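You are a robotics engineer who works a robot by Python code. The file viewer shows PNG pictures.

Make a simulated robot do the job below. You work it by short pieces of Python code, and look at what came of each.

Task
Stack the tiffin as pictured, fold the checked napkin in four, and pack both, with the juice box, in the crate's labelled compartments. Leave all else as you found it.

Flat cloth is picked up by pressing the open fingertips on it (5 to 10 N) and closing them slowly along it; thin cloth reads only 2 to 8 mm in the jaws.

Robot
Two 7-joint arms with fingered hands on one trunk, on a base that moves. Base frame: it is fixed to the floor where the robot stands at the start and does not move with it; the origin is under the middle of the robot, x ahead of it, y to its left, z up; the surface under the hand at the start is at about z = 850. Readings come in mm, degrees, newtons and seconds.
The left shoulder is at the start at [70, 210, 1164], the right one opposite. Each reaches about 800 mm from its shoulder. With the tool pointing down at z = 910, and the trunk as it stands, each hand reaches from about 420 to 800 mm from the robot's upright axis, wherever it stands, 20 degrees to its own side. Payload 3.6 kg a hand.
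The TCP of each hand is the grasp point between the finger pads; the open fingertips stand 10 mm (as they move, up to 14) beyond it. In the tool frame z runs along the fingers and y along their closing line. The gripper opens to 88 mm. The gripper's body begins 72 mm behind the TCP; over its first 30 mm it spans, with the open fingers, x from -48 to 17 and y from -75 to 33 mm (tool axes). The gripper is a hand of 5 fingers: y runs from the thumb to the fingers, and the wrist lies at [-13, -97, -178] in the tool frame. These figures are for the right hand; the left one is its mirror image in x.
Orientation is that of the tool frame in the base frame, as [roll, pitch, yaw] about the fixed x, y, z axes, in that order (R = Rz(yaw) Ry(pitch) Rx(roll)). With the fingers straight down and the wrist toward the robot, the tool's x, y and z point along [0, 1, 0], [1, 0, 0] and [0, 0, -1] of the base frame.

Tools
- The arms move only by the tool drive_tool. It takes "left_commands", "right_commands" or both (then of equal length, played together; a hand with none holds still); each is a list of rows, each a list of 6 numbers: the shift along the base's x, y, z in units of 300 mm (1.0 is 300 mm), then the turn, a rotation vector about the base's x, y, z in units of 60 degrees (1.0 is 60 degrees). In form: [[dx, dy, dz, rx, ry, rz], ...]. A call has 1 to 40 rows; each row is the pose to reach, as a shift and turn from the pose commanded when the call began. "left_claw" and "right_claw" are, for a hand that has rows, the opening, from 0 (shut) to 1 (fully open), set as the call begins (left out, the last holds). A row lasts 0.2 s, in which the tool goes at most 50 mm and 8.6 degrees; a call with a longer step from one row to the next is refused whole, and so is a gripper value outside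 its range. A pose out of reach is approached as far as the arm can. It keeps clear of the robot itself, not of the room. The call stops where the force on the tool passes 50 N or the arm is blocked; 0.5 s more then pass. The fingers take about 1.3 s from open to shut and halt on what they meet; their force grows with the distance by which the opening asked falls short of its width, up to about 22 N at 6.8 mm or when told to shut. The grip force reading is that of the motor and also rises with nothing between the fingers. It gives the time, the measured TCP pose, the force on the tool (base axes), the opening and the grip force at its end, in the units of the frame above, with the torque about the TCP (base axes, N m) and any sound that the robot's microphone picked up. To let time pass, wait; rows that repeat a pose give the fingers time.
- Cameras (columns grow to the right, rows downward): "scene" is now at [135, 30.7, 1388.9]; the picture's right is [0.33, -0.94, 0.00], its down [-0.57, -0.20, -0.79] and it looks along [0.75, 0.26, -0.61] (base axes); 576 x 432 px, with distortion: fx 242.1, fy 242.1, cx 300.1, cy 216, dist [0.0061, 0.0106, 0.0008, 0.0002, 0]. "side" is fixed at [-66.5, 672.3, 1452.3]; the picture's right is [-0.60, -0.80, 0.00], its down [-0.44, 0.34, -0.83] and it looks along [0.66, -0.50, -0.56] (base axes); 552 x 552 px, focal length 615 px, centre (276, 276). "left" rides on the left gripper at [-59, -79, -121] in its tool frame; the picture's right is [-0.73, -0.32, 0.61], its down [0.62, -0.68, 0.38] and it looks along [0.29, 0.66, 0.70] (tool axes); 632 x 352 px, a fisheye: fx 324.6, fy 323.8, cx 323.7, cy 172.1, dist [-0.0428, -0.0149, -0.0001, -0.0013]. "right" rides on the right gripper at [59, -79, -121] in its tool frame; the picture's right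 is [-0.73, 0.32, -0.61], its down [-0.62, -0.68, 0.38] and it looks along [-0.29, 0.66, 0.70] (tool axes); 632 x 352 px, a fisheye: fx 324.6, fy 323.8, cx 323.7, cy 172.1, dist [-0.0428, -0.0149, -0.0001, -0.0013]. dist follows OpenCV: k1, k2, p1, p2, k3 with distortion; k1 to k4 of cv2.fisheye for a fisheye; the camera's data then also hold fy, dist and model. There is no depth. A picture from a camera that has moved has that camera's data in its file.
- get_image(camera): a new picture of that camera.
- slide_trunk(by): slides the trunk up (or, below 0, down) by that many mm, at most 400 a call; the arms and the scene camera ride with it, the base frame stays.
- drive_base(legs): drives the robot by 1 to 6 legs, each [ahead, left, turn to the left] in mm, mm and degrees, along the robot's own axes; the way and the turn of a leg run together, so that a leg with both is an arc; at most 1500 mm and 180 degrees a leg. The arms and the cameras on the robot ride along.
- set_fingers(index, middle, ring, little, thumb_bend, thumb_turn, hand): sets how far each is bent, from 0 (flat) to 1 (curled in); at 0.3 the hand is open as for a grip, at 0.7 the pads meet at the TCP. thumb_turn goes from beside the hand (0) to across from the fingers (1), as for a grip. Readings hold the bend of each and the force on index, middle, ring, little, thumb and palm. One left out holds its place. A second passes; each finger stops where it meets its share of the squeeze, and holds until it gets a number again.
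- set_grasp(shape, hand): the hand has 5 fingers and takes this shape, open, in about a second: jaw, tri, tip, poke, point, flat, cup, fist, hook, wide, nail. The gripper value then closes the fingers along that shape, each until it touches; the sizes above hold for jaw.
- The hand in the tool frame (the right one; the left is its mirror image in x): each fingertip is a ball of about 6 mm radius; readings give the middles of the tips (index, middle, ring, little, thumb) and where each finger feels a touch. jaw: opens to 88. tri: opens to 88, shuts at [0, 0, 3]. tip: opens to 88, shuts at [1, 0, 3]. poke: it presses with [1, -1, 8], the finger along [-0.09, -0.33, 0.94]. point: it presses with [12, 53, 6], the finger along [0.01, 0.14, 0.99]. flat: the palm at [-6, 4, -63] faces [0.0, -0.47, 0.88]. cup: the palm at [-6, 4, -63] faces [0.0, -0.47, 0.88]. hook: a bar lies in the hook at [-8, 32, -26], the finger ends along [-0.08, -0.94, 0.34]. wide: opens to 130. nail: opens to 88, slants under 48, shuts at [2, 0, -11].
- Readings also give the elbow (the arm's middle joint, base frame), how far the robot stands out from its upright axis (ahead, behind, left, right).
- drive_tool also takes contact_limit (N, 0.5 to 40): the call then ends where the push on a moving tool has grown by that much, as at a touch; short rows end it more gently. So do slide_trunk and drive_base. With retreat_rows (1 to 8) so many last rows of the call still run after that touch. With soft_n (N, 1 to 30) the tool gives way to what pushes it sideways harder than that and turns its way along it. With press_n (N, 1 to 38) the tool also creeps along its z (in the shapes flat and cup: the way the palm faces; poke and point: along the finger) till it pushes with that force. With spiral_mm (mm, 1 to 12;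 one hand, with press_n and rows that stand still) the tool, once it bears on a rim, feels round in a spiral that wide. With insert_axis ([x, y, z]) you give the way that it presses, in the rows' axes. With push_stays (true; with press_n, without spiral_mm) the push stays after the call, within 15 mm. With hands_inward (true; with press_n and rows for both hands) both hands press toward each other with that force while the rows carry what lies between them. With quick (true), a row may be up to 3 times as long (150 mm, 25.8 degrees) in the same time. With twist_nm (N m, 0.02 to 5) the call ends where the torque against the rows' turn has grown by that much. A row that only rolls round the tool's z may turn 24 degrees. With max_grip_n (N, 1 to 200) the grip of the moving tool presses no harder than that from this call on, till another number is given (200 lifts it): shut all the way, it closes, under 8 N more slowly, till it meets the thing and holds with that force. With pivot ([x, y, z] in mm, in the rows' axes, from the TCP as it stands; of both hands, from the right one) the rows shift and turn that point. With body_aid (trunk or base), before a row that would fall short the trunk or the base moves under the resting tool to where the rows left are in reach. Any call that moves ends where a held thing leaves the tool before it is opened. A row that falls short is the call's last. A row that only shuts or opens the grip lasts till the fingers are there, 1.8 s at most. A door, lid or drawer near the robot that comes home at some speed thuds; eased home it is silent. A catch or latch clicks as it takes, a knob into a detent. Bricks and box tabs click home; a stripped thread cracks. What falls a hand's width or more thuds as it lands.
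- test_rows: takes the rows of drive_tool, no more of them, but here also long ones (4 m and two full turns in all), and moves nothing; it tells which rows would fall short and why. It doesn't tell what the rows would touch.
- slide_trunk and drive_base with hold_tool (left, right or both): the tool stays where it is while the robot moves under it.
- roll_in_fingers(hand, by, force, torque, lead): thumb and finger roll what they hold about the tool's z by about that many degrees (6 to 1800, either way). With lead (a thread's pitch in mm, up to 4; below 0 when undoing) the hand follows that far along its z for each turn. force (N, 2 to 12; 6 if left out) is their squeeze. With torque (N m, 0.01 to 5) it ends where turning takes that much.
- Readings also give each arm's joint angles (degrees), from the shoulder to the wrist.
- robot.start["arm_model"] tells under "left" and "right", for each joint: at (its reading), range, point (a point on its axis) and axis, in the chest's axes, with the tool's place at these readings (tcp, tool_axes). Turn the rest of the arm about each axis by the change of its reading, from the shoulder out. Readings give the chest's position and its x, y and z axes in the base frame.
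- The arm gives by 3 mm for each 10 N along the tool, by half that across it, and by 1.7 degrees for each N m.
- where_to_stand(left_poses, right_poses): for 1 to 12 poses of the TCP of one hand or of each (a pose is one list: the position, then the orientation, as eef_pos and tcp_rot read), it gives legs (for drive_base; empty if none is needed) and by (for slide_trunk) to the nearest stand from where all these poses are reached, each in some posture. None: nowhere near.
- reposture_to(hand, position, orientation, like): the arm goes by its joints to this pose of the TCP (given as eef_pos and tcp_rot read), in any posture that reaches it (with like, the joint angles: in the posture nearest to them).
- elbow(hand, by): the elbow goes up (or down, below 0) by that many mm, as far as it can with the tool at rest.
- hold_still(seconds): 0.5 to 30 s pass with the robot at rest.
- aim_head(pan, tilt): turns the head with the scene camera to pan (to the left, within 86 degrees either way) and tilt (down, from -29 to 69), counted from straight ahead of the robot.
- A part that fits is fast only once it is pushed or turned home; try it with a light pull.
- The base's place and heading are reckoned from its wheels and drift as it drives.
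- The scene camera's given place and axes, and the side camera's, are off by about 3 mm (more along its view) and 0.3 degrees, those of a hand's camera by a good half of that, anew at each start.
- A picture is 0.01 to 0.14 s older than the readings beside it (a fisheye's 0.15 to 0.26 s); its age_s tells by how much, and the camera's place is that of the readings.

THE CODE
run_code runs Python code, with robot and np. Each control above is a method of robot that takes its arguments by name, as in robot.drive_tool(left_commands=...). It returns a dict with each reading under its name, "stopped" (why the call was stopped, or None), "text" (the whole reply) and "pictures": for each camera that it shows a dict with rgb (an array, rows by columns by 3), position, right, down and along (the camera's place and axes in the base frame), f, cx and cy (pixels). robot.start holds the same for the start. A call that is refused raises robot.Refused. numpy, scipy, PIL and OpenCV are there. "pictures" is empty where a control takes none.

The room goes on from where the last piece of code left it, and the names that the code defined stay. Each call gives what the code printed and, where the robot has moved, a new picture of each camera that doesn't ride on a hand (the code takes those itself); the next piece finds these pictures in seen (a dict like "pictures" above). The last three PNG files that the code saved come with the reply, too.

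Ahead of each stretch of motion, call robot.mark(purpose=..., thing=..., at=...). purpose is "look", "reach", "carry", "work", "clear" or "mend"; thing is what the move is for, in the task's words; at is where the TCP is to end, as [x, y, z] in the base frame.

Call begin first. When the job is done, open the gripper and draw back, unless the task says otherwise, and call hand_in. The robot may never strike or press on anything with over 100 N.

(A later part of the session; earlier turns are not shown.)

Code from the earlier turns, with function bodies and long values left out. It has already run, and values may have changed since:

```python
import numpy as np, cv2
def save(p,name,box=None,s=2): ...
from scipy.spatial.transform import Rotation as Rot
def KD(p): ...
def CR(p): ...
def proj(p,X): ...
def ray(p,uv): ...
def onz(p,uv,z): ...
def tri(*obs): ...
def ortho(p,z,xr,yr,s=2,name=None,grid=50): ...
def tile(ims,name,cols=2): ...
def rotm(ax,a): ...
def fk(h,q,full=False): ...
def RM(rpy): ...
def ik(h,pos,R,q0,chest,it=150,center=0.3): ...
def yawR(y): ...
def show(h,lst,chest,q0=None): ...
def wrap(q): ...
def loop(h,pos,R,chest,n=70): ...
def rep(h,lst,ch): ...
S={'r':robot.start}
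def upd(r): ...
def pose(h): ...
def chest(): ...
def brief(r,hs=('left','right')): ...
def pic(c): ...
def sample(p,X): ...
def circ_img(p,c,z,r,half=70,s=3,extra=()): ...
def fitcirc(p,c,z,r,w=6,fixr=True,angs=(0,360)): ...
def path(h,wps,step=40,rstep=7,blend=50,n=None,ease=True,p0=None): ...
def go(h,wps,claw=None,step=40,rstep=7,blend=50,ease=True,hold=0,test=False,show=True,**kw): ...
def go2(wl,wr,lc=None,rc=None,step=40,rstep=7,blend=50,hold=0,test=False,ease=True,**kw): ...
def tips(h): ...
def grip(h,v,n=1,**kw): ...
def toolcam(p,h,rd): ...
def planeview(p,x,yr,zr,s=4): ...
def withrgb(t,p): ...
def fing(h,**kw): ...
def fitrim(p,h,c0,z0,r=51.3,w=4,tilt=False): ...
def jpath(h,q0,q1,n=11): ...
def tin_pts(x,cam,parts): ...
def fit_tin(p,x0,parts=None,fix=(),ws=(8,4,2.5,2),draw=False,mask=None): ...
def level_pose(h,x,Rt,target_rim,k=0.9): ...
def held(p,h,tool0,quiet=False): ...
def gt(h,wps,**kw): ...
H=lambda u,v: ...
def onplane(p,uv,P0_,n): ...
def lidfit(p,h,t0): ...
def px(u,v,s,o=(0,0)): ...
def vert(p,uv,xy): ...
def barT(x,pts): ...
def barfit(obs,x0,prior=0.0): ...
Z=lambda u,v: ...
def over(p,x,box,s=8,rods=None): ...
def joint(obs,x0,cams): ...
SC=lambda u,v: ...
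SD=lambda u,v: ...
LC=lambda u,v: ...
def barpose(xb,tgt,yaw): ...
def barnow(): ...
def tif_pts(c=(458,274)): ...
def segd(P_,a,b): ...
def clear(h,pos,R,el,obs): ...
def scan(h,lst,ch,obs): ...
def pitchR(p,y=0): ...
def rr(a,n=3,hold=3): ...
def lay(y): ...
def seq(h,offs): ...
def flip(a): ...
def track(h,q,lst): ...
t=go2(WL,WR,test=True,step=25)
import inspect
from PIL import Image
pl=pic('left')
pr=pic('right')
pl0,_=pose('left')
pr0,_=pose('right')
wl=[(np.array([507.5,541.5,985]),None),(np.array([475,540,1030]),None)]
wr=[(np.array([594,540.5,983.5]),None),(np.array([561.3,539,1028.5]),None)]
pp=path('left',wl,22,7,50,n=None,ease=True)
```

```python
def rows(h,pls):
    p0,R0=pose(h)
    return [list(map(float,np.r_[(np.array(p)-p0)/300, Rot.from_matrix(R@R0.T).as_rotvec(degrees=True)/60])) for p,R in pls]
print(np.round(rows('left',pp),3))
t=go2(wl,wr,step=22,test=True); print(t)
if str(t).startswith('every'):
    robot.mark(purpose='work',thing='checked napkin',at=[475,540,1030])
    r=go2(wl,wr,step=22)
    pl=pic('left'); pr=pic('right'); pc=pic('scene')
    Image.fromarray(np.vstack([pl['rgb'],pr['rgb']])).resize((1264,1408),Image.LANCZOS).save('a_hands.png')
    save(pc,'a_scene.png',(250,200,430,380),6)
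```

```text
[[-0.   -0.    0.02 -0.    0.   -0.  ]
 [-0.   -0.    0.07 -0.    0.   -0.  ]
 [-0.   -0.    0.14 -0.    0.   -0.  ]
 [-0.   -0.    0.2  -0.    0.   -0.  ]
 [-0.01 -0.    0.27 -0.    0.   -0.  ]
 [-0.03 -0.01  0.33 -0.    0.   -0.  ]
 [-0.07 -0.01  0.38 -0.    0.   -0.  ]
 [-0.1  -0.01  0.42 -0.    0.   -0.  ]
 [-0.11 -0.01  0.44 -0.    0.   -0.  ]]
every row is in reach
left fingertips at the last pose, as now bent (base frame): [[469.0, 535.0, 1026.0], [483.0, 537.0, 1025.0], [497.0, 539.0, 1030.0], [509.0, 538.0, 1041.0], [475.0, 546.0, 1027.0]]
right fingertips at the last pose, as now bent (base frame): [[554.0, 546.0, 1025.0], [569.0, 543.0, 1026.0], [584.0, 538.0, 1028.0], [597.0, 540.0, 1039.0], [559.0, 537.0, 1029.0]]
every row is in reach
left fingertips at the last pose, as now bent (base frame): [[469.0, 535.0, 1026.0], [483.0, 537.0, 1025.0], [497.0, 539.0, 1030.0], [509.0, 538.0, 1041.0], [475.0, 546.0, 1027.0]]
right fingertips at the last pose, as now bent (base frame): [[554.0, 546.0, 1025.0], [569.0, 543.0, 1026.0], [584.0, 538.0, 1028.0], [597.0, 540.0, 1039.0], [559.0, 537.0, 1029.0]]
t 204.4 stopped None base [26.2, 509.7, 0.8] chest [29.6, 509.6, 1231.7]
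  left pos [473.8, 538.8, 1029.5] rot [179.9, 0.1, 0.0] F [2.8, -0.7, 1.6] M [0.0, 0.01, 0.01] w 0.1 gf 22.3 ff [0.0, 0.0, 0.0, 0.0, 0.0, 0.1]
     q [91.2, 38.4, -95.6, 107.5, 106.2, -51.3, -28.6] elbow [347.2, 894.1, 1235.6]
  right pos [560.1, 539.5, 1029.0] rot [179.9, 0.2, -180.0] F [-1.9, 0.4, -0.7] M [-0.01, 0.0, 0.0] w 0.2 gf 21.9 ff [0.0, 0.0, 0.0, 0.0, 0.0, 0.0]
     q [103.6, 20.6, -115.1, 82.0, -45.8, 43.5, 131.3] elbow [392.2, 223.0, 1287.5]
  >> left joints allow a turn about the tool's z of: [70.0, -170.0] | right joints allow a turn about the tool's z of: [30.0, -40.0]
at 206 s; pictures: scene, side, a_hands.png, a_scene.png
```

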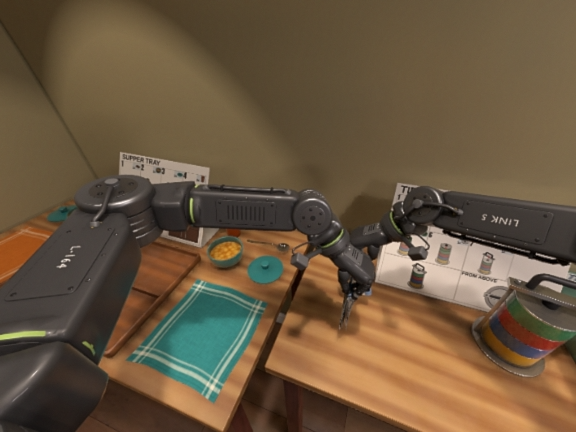

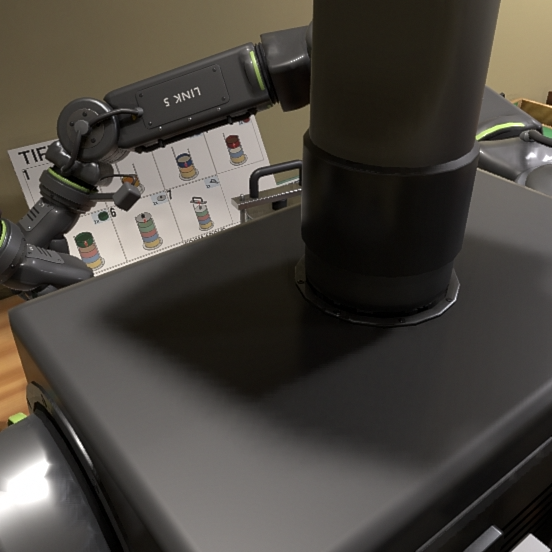

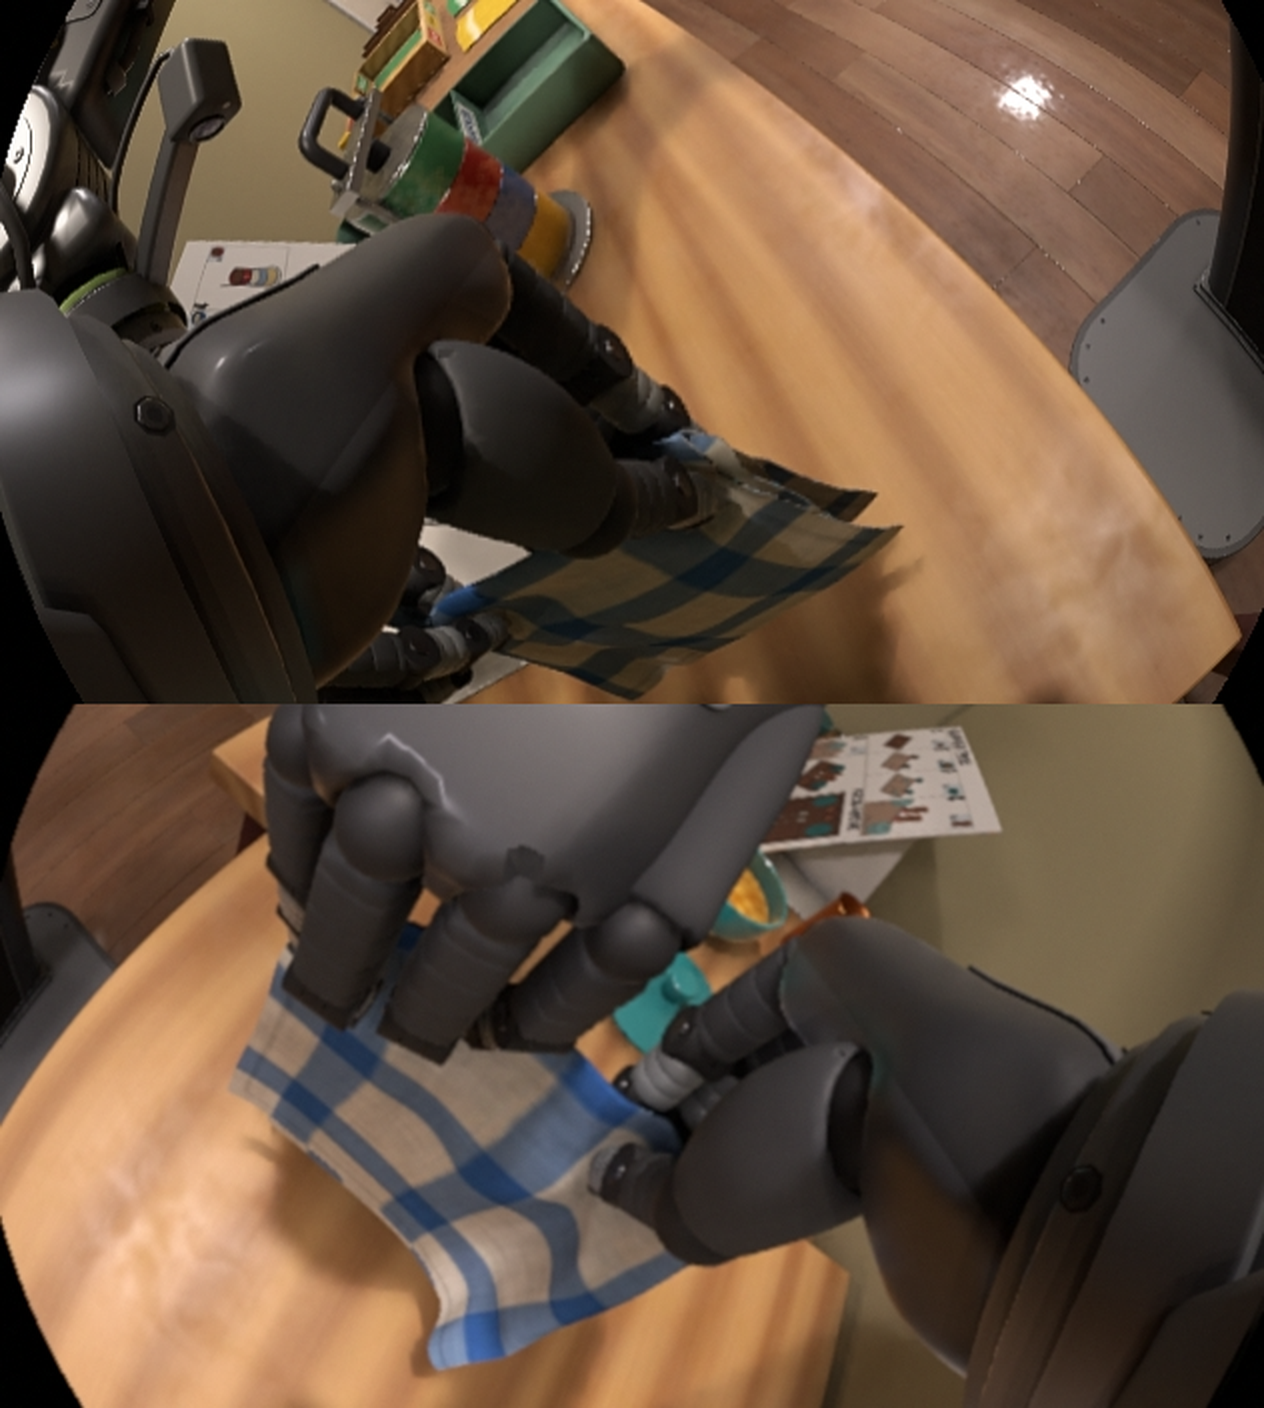

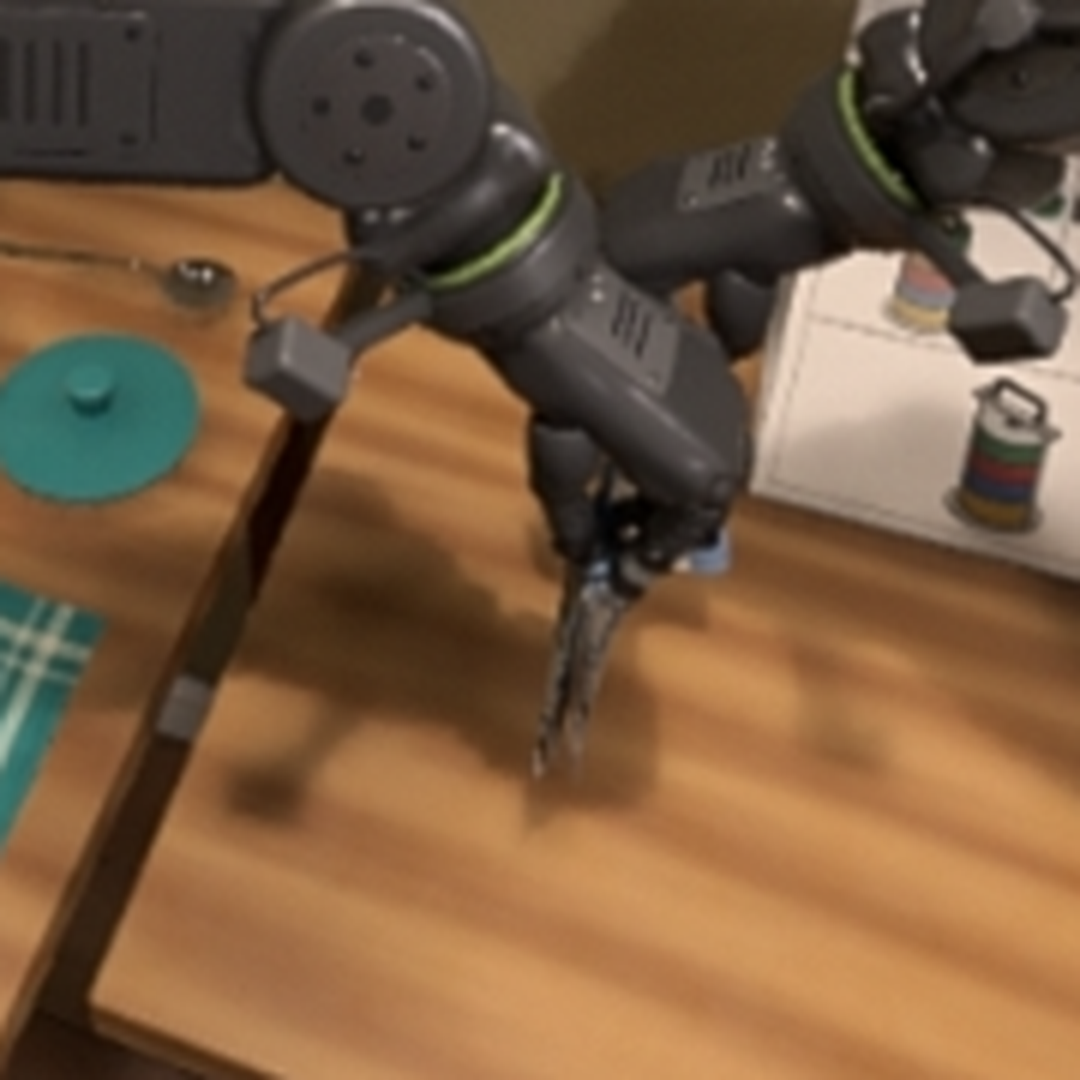

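```python
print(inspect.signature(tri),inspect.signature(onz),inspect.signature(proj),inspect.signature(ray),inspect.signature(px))
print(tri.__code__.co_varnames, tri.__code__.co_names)
def tri2(obs):
    A=np.zeros((3,3));b=np.zeros(3);L=[]
    for p,uv in obs:
        d=np.array(ray(p,*uv)) if ray.__code__.co_argcount==3 else np.array(ray(p,uv))
        d=d.reshape(-1)[-3:]; d=d/np.linalg.norm(d); o=np.array(p['position'],float)
        M=np.eye(3)-np.outer(d,d);A+=M;b+=M@o;L.append((M,o))
    x=np.linalg.solve(A,b)
    return x.round(1),[round(float(np.linalg.norm(M@(x-o))),1) for M,o in L]
print(tri2([(pl,(901/2,527/2)),(pc,(250+538/6,200+775/6))]))
print(tri2([(pl,(876/2,493/2)),(pc,(250+578/6,200+775/6))]))
print(tri2([(pr,(440/2,(1368-704)/2)),(pc,(250+728/6,200+570/6))]))
print(tri2([(pl,(876/2,493/2)),(pr,(232/2,(1085-704)/2))]))
```

```text
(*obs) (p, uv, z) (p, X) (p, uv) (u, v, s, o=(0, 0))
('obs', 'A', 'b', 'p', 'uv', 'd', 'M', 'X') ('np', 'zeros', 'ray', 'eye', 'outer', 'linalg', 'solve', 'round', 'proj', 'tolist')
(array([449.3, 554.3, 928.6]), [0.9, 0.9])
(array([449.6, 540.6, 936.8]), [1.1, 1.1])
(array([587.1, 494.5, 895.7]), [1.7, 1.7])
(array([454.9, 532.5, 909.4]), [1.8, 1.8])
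at 206 s; pictures: none, as the robot has not moved
```

```python
pL,_=pose('left'); pR,_=pose('right')
for d in ([-70,0,35],[-60,0,35],[-80,0,35],[-50,0,35]):
    d=np.array(d,float)
    a=robot.test_rows(left_commands=[list(np.r_[d*k/4/300,0,0,0]) for k in (1,2,3,4)],right_commands=[list(np.r_[d*k/4/300,0,0,0]) for k in (1,2,3,4)])
    print(d,a['text'][:300].split('\n')[0])
# whole laying path, expressed for the present stand (offset +46,+570 from the planned stand)
off=np.array([46,570,0.])
W=[pL+np.array([-70,0,35]),np.array([465,15,1060])+off,np.array([465,15,975])+off,np.array([465,-50,915])+off,np.array([465,-115,872])+off,np.array([465,-115,1000])+off]
rw=[];cur=pL
for w in W:
    n=int(np.ceil(np.linalg.norm(w-cur)/30))
    for k in range(1,n+1): rw.append(list(np.r_[(cur+(w-cur)*k/n-pL)/300,0,0,0]))
    cur=w
print(len(rw)); print(robot.test_rows(left_commands=rw,right_commands=rw)['text'][:900])
```

```text
[-70.   0.  35.] every row is in reach
[-60.   0.  35.] every row is in reach
[-80.   0.  35.] every row is in reach
[-50.   0.  35.] every row is in reach
21
every row is in reach
left fingertips at the last pose, as now bent (base frame): [[506.0, 451.0, 997.0], [520.0, 453.0, 996.0], [534.0, 455.0, 1001.0], [546.0, 454.0, 1012.0], [512.0, 462.0, 998.0]]
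right fingertips at the last pose, as now bent (base frame): [[591.0, 462.0, 995.0], [606.0, 459.0, 996.0], [621.0, 453.0, 998.0], [634.0, 456.0, 1009.0], [596.0, 453.0, 999.0]]
at 206 s; pictures: scene, side
```

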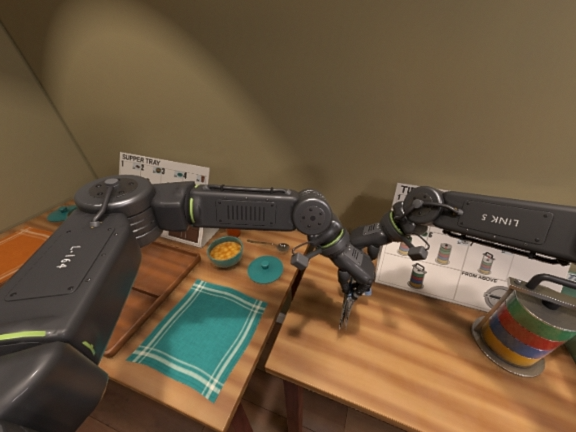

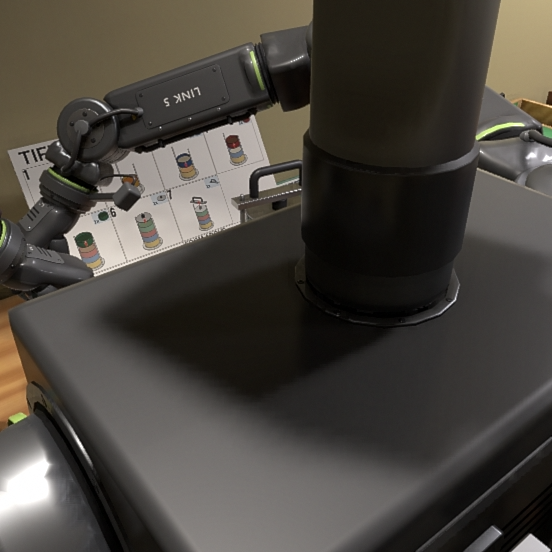

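```python
def mkrows(W,p0,st=30):
    rw=[];cur=p0
    for w in W:
        n=max(1,int(np.ceil(np.linalg.norm(w-cur)/st)))
        for k in range(1,n+1): rw.append(list(np.r_[(cur+(w-cur)*k/n-p0)/300,0,0,0]))
        cur=w
    return rw
for by in (-60,-90):
    off=np.array([46,510-by,0.])
    W=[pL+np.array([-70,0,35]),np.array([465,-120,1060])+off,np.array([465,-140,975])+off,np.array([465,-80,915])+off,np.array([465,-15,872])+off,np.array([465,-15,1000])+off]
    rw=mkrows(W,pL); print(by,len(rw),robot.test_rows(left_commands=rw,right_commands=rw)['text'][:600].split('\n')[0])
for uv in [(901,527),(850,578),(740,637),(700,655),(662,668),(660,680),(640,697)]:
    print(uv,[np.round(onz(pl,(uv[0]/2,uv[1]/2),z),0) for z in (895,905,915)])
for uv in [(232,1085),(275,1128),(310,1150),(385,1215),(415,1250),(438,1310),(430,1355),(445,1370)]:
    print(uv,[np.round(onz(pr,(uv[0]/2,(uv[1]-704)/2),z),0) for z in (895,905,915)])
```

```text
-60 22 every row is in reach
-90 22 every row is in reach
(901, 527) [array([[454., 545., 895.]]), array([[452., 548., 905.]]), array([[451., 551., 915.]])]
(850, 578) [array([[483., 551., 895.]]), array([[480., 554., 905.]]), array([[478., 557., 915.]])]
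(740, 637) [array([[539., 548., 895.]]), array([[534., 551., 905.]]), array([[529., 554., 915.]])]
(700, 655) [array([[561., 546., 895.]]), array([[556., 549., 905.]]), array([[550., 552., 915.]])]
(662, 668) [array([[583., 543., 895.]]), array([[577., 546., 905.]]), array([[570., 549., 915.]])]
(660, 680) [array([[587., 548., 895.]]), array([[580., 551., 905.]]), array([[573., 554., 915.]])]
(640, 697) [array([[601., 552., 895.]]), array([[594., 554., 905.]]), array([[587., 557., 915.]])]
(232, 1085) [array([[454., 538., 895.]]), array([[456., 535., 905.]]), array([[458., 532., 915.]])]
(275, 1128) [array([[479., 536., 895.]]), array([[480., 533., 905.]]), array([[481., 530., 915.]])]
(310, 1150) [array([[496., 539., 895.]]), array([[496., 536., 905.]]), array([[496., 532., 915.]])]
(385, 1215) [array([[536., 536., 895.]]), array([[535., 533., 905.]]), array([[533., 530., 915.]])]
(415, 1250) [array([[554., 531., 895.]]), array([[552., 528., 905.]]), array([[550., 526., 915.]])]
(438, 1310) [array([[575., 515., 895.]]), array([[572., 513., 905.]]), array([[569., 510., 915.]])]
(430, 1355) [array([[580., 496., 895.]]), array([[577., 494., 905.]]), array([[574., 493., 915.]])]
(445, 1370) [array([[589., 493., 895.]]), array([[585., 492., 905.]]), array([[582., 491., 915.]])]
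at 206 s; pictures: scene, side
```

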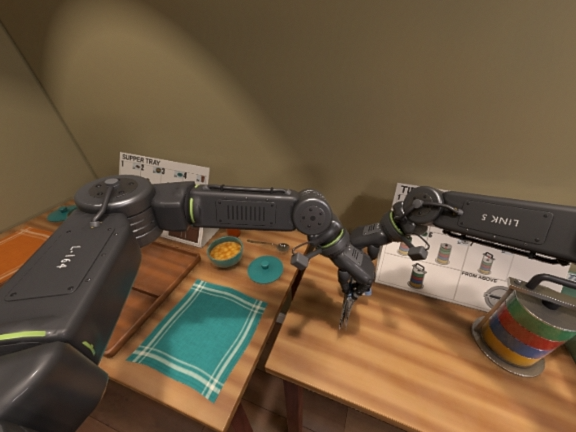

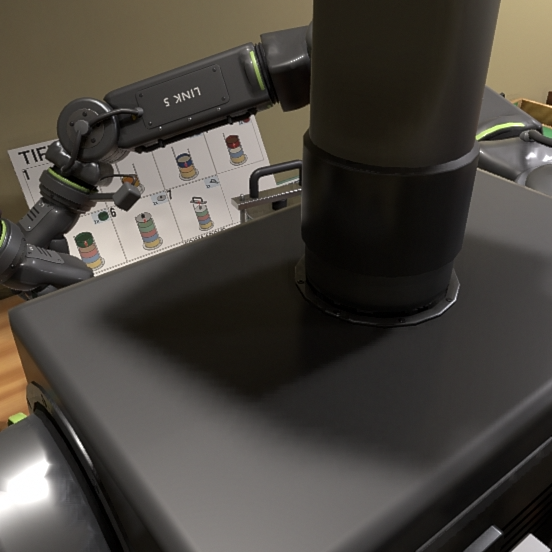

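```python
robot.mark(purpose='carry',thing='checked napkin',at=[358,-40,1064])
d=np.array([-70,0,35.])
r=go2([(pL+d,None)],[(pR+d,None)],step=25)
r=robot.drive_base(legs=[[-54,-579,0]]); upd(r); brief(r)
pl=pic('left'); pr=pic('right'); pc=pic('scene'); ps=pic('side')
Image.fromarray(np.vstack([pl['rgb'],pr['rgb']])).resize((1264,1408),Image.LANCZOS).save('a_hands.png')
save(pc,'a_scene.png',None,2); save(ps,'a_side.png',None,2)
```

```text
t 207.3 stopped None base [26.2, 509.7, 0.8] chest [29.6, 508.9, 1233.5]
  left pos [404.6, 538.3, 1064.5] rot [179.9, 0.1, 0.0] F [4.6, -1.6, -1.1] M [0.0, 0.01, -0.06] w 0.1 gf 22.1 ff [0.0, 0.1, 0.1, 0.0, 0.0, 0.0]
     q [96.1, 43.5, -95.0, 123.8, 101.7, -50.7, -14.3] elbow [330.0, 916.9, 1254.5]
  right pos [492.0, 539.0, 1063.3] rot [179.9, 0.2, -180.0] F [-5.3, 1.1, -0.1] M [-0.03, -0.01, -0.03] w 0.2 gf 21.6 ff [0.0, 0.1, 0.0, 0.0, 0.0, 0.0]
     q [114.0, 25.4, -119.1, 101.3, -48.9, 36.0, 143.6] elbow [368.5, 196.7, 1342.6]
  >> left joints allow a turn about the tool's z of: [70.0, -170.0] | right joints allow a turn about the tool's z of: [30.0, -60.0]
t 211.4 stopped None base [-15.6, -80.4, 1.4] chest [-14.3, -80.8, 1233.4]
  left pos [359.5, -49.3, 1064.4] rot [180.0, 0.1, 0.4] F [4.1, -0.2, 0.4] M [0.01, -0.01, -0.03] w 0.1 gf 22.1 ff [0.0, 0.1, 0.1, 0.0, 0.0, 0.0]
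     q [96.1, 43.5, -95.0, 123.8, 101.7, -50.7, -14.3] elbow [283.2, 324.5, 1258.5]
  right pos [447.8, -48.7, 1063.1] rot [-180.0, 0.2, -179.7] F [-4.9, 0.3, -0.5] M [0.04, -0.01, 0.01] w 0.2 gf 21.7 ff [0.1, 0.1, 0.1, 0.0, 0.1, 0.0]
     q [114.0, 25.4, -119.1, 101.3, -48.9, 36.1, 143.6] elbow [327.0, -396.8, 1338.2]
at 213 s; pictures: scene, side, a_hands.png, a_scene.png, a_side.png
```

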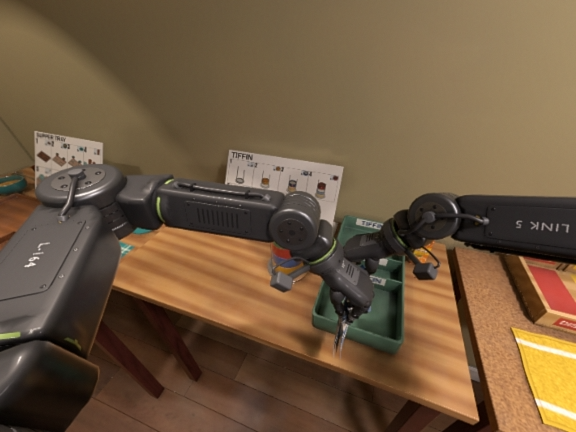

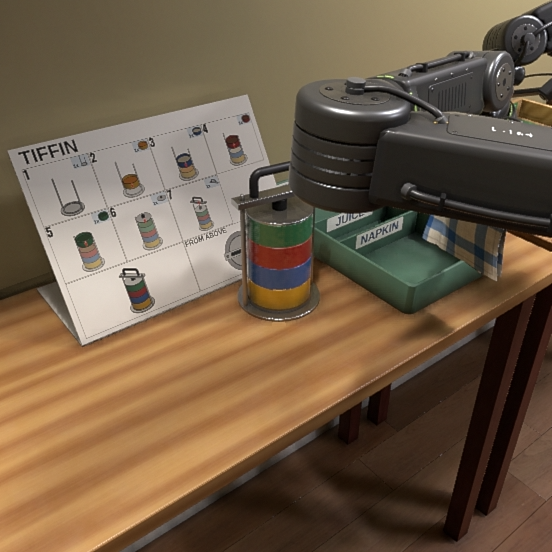

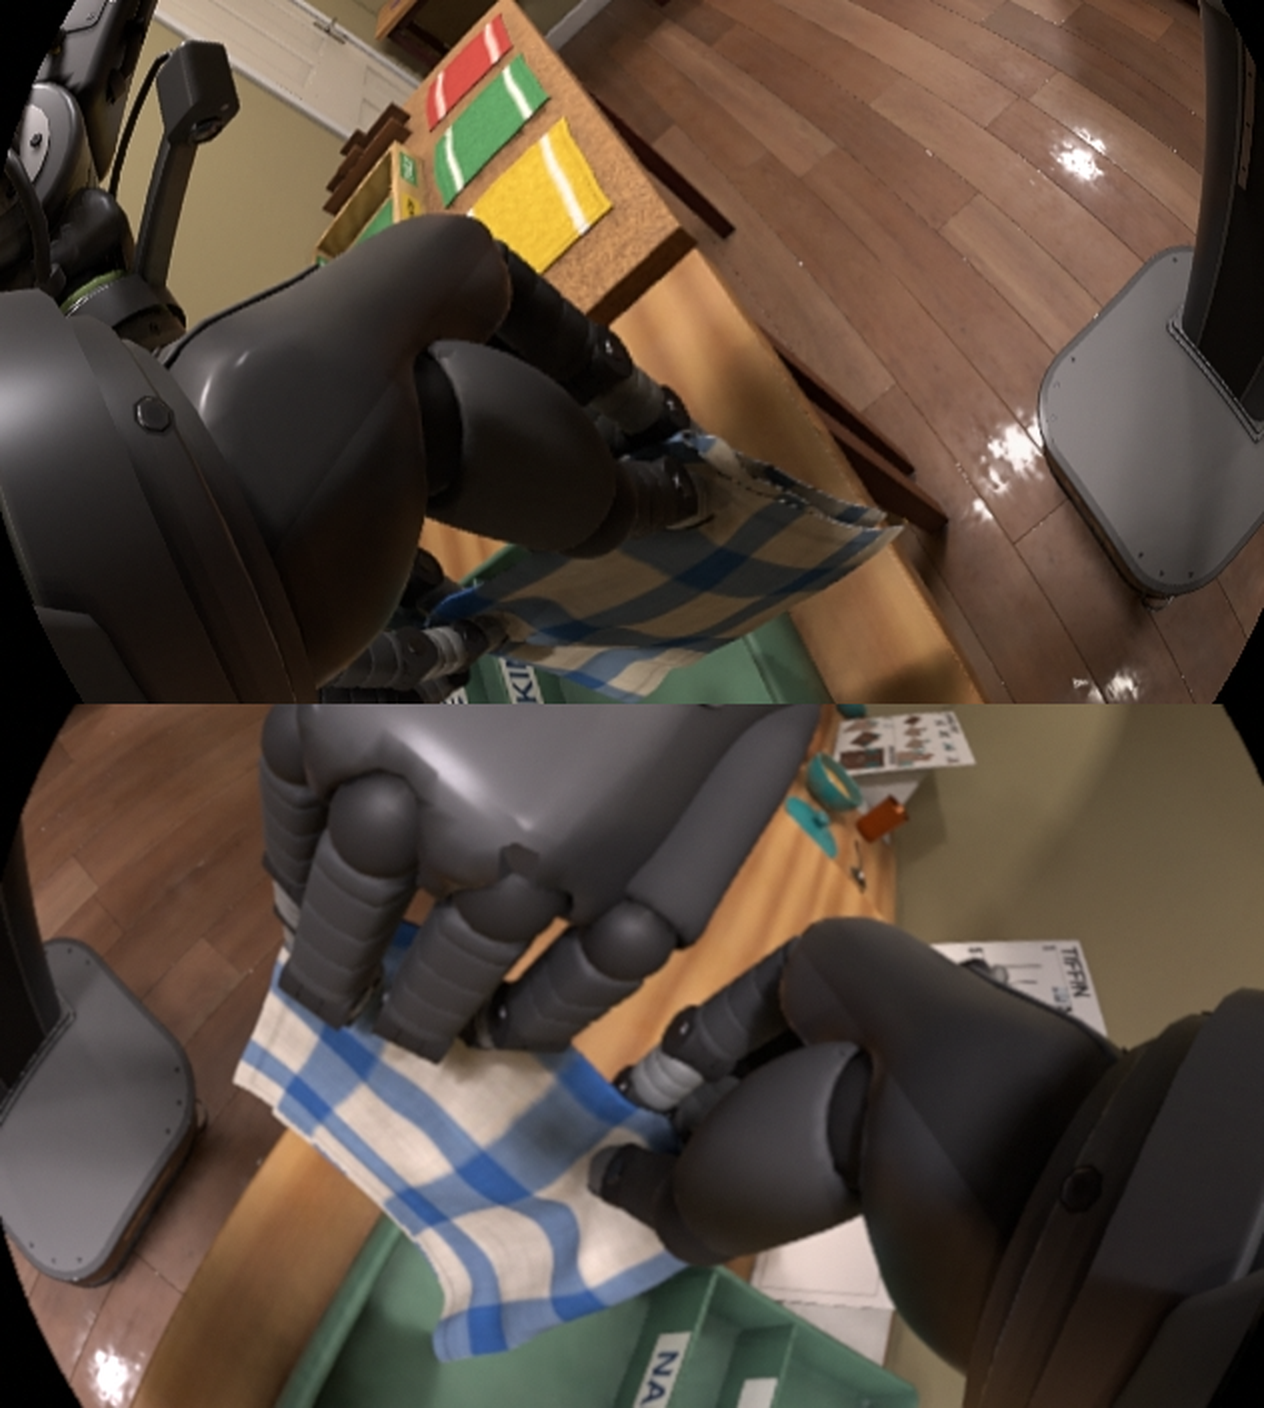

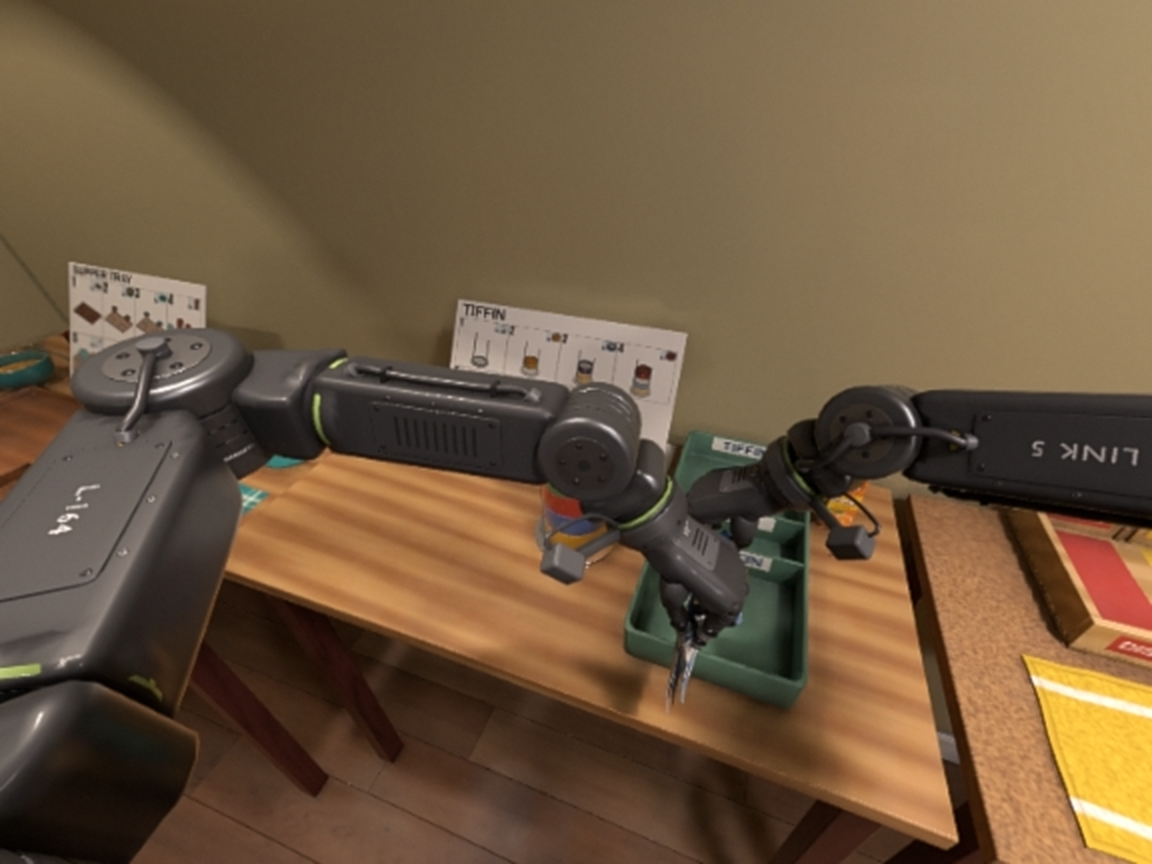

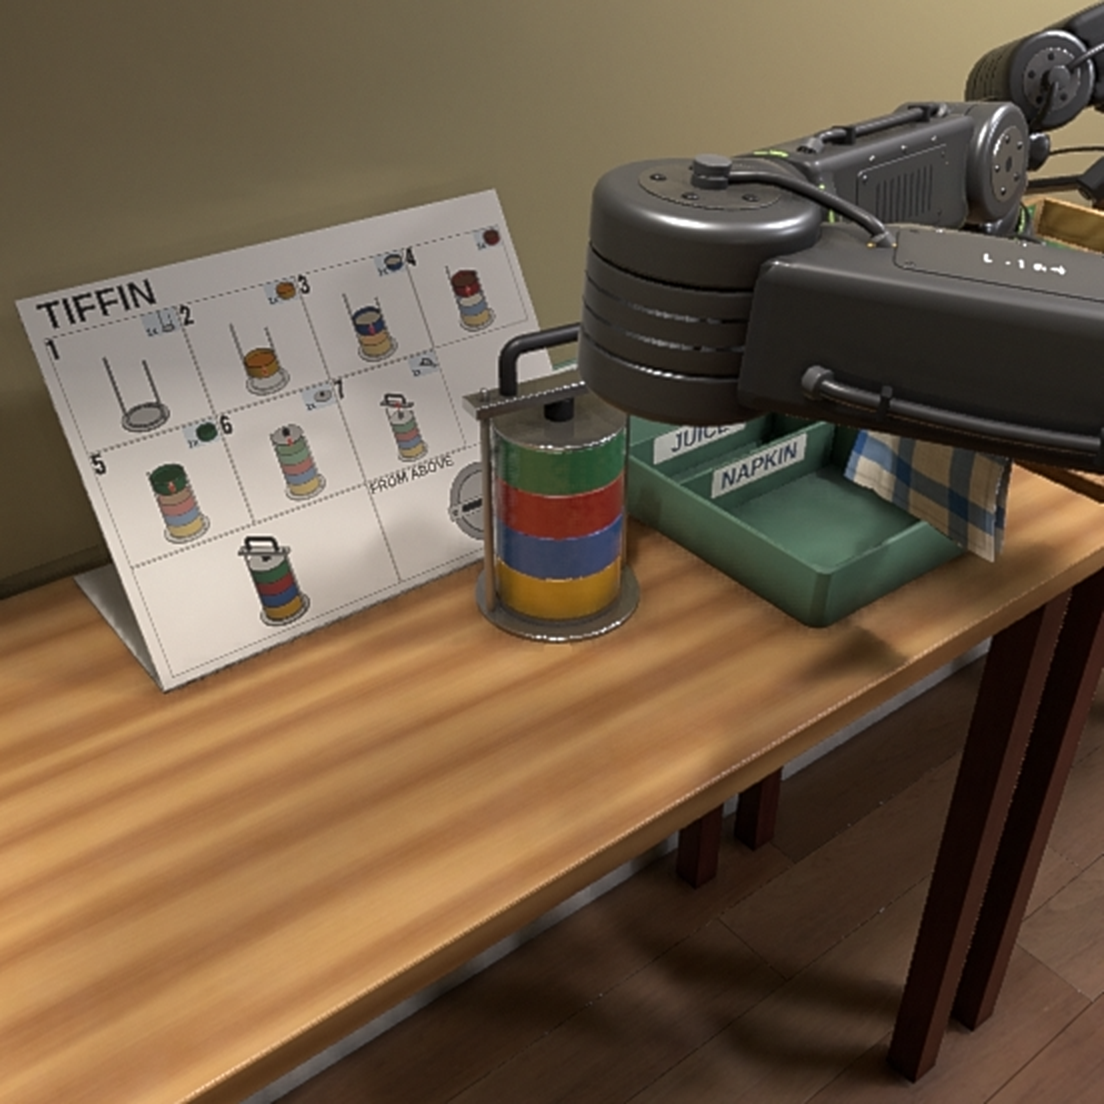

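```python
ims=[ortho(p,911,(400,700),(-220,90),s=2.2,name=None,grid=50) for p in (pc,ps,pl,pr)]
print(type(ims[0]))
tile(ims,'a_o.png',2)
save(pc,'a_scene.png',(295,200,435,370),7); save(ps,'a_side.png',(300,190,520,330),5)
```

```text
<class 'numpy.ndarray'>
at 213 s; pictures: a_o.png, a_scene.png, a_side.png
```

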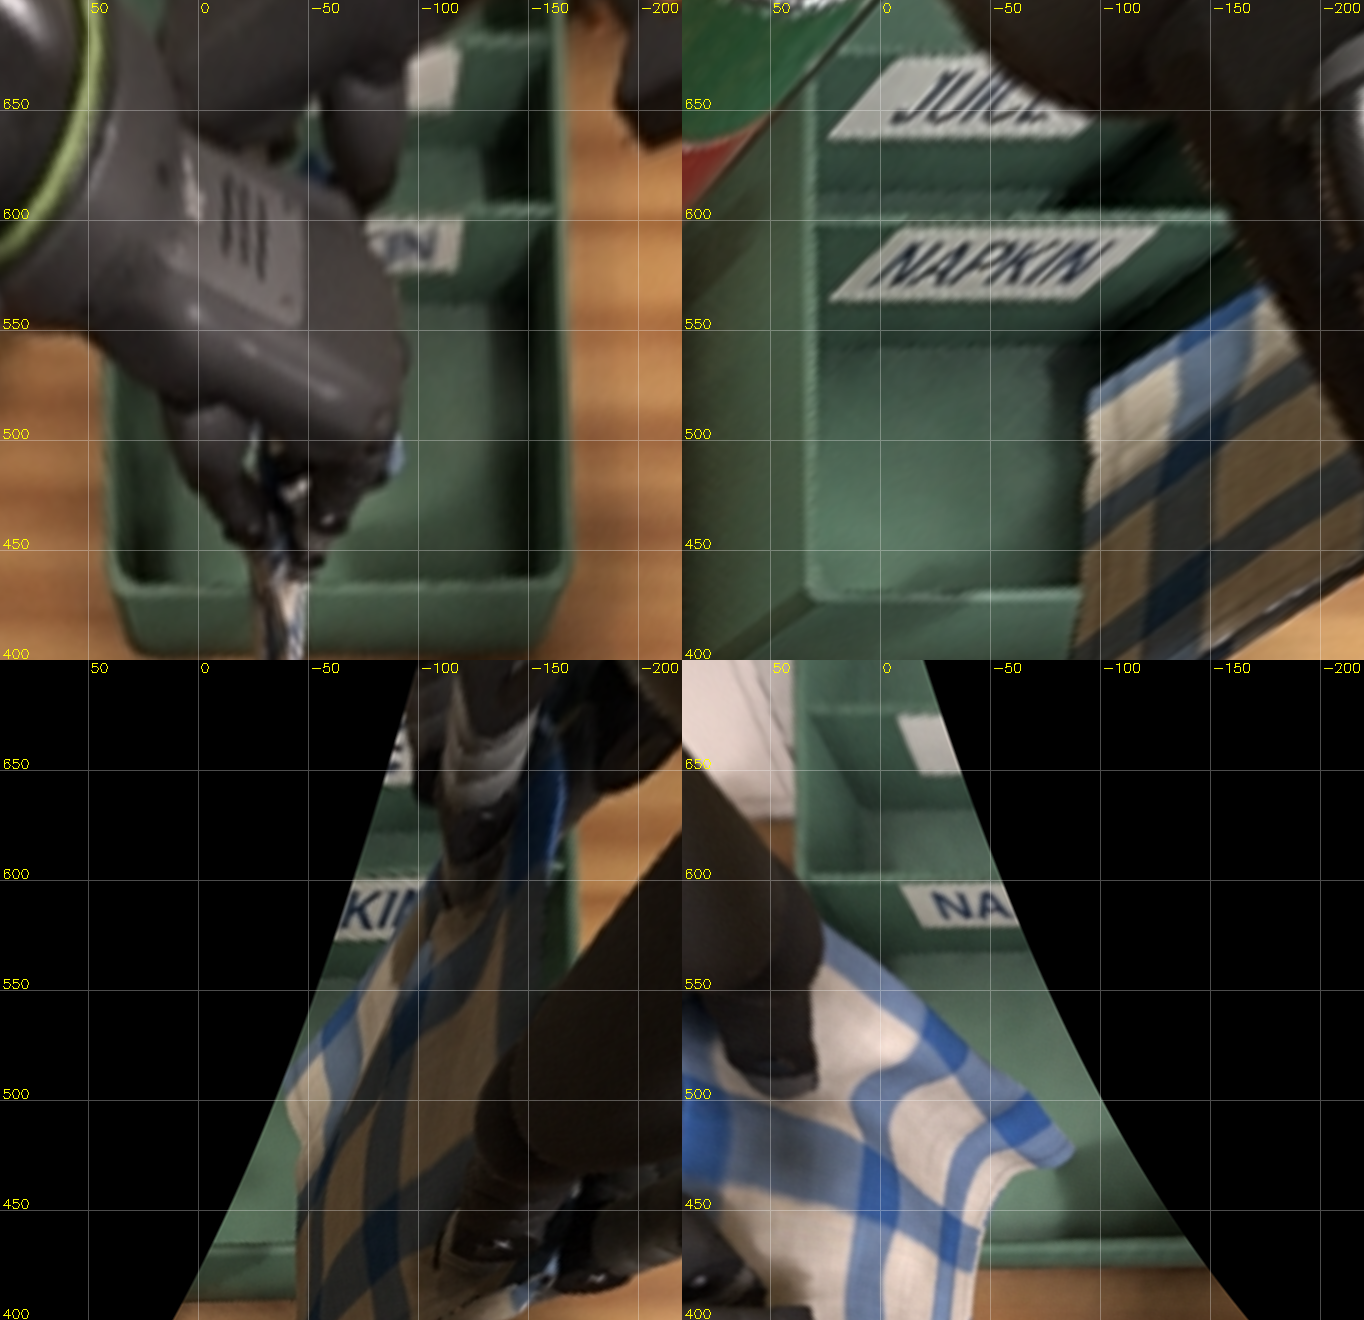

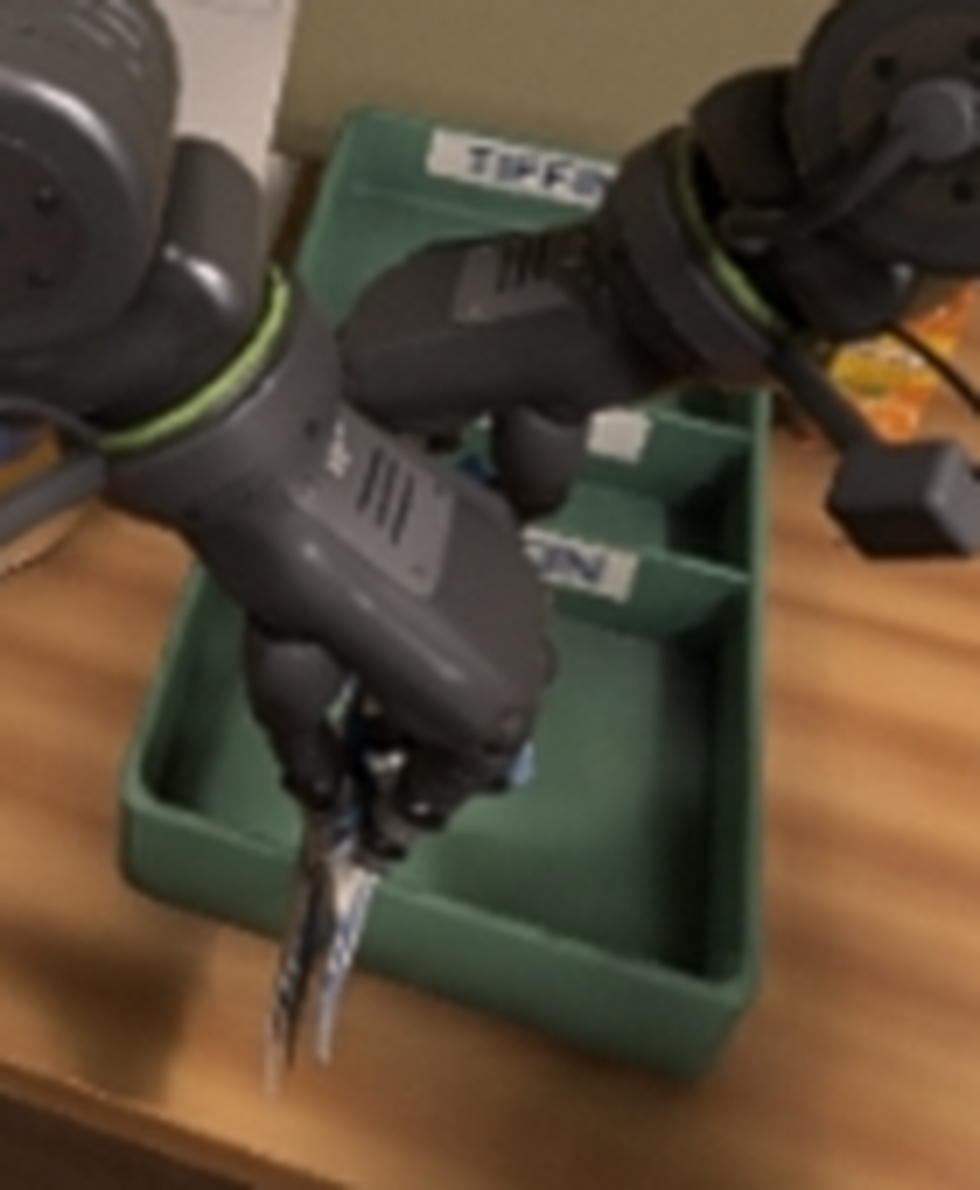

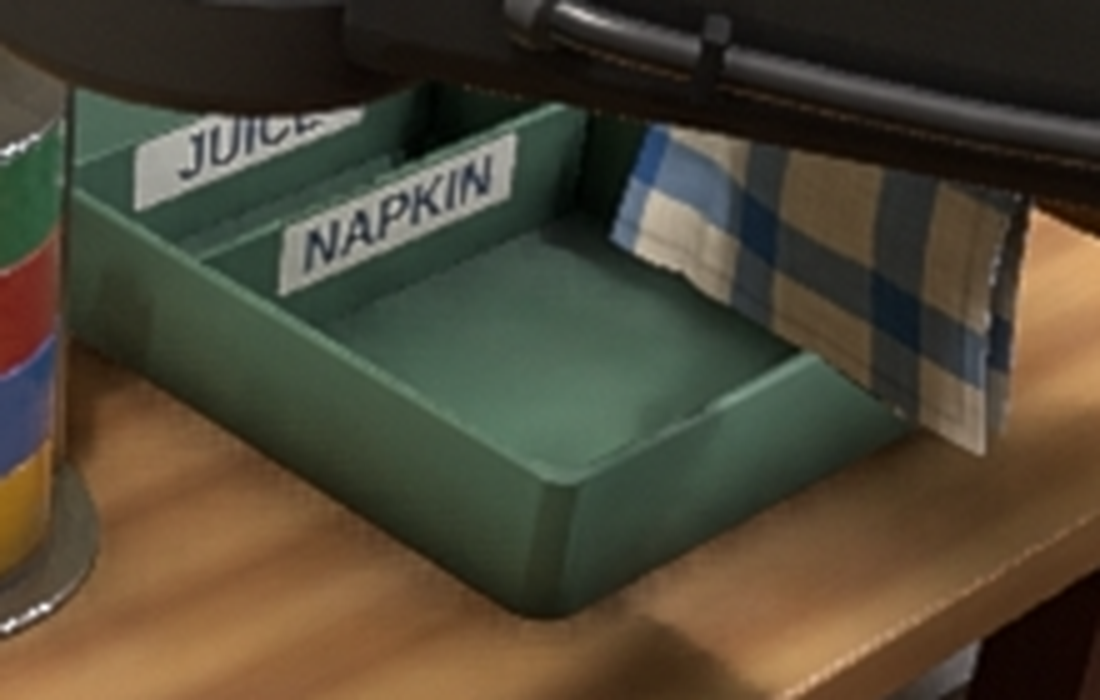

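```python
dR=np.array([85.5,1.5,-1.2])
WL=[np.array([463,-106,1062.]),np.array([463,-108,1030.]),np.array([463,-137,986.])]
wl=[(w,None) for w in WL]; wr=[(w+dR,None) for w in WL]
t=go2(wl,wr,step=22,blend=25,test=True)
if str(t).startswith('every'):
    robot.mark(purpose='carry',thing='checked napkin',at=[463,-137,986])
    r=go2(wl,wr,step=22,blend=25)
def look(sb=(295,200,435,370),db=(300,190,520,330)):
    global pl,pr,pc,ps
    pl=pic('left'); pr=pic('right'); pc=pic('scene'); ps=pic('side')
    Image.fromarray(np.vstack([pl['rgb'],pr['rgb']])).resize((1264,1408),Image.LANCZOS).save('a_hands.png')
    save(pc,'a_scene.png',sb,int(max(1,min(1100/(sb[2]-sb[0]),1200/(sb[3]-sb[1]))))); save(ps,'a_side.png',db,int(max(1,min(1100/(db[2]-db[0]),1200/(db[3]-db[1])))))
look()
```

```text
every row is in reach
left fingertips at the last pose, as now bent (base frame): [[459.0, -140.0, 982.0], [473.0, -138.0, 981.0], [487.0, -136.0, 986.0], [499.0, -137.0, 997.0], [465.0, -129.0, 983.0]]
right fingertips at the last pose, as now bent (base frame): [[541.0, -128.0, 981.0], [556.0, -131.0, 982.0], [571.0, -137.0, 984.0], [584.0, -135.0, 995.0], [546.0, -137.0, 985.0]]
t 216.2 stopped None base [-15.6, -80.4, 1.5] chest [-12.7, -80.1, 1236.9]
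  left pos [464.1, -137.7, 986.7] rot [180.0, 0.2, 0.4] F [1.1, -1.0, 0.3] M [0.01, -0.03, -0.06] w 0.1 gf 22.5 ff [0.0, 0.1, 0.0, 0.0, 0.1, 0.0]
     q [85.4, 20.2, -96.5, 90.1, 102.3, -47.9, -28.1] elbow [339.6, 216.7, 1209.6]
  right pos [548.7, -136.0, 985.3] rot [-180.0, 0.2, -179.7] F [-0.3, 0.9, -0.2] M [-0.01, 0.0, 0.02] w 0.2 gf 22.0 ff [0.0, 0.0, 0.0, 0.0, 0.1, 0.0]
     q [96.1, 29.2, -114.1, 76.0, -44.7, 48.3, 116.6] elbow [341.8, -409.7, 1258.1]
  >> left joints allow a turn about the tool's z of: [60.0, -150.0] | right joints allow a turn about the tool's z of: [40.0, -40.0]
at 217 s; pictures: scene, side, a_hands.png, a_scene.png, a_side.png
```

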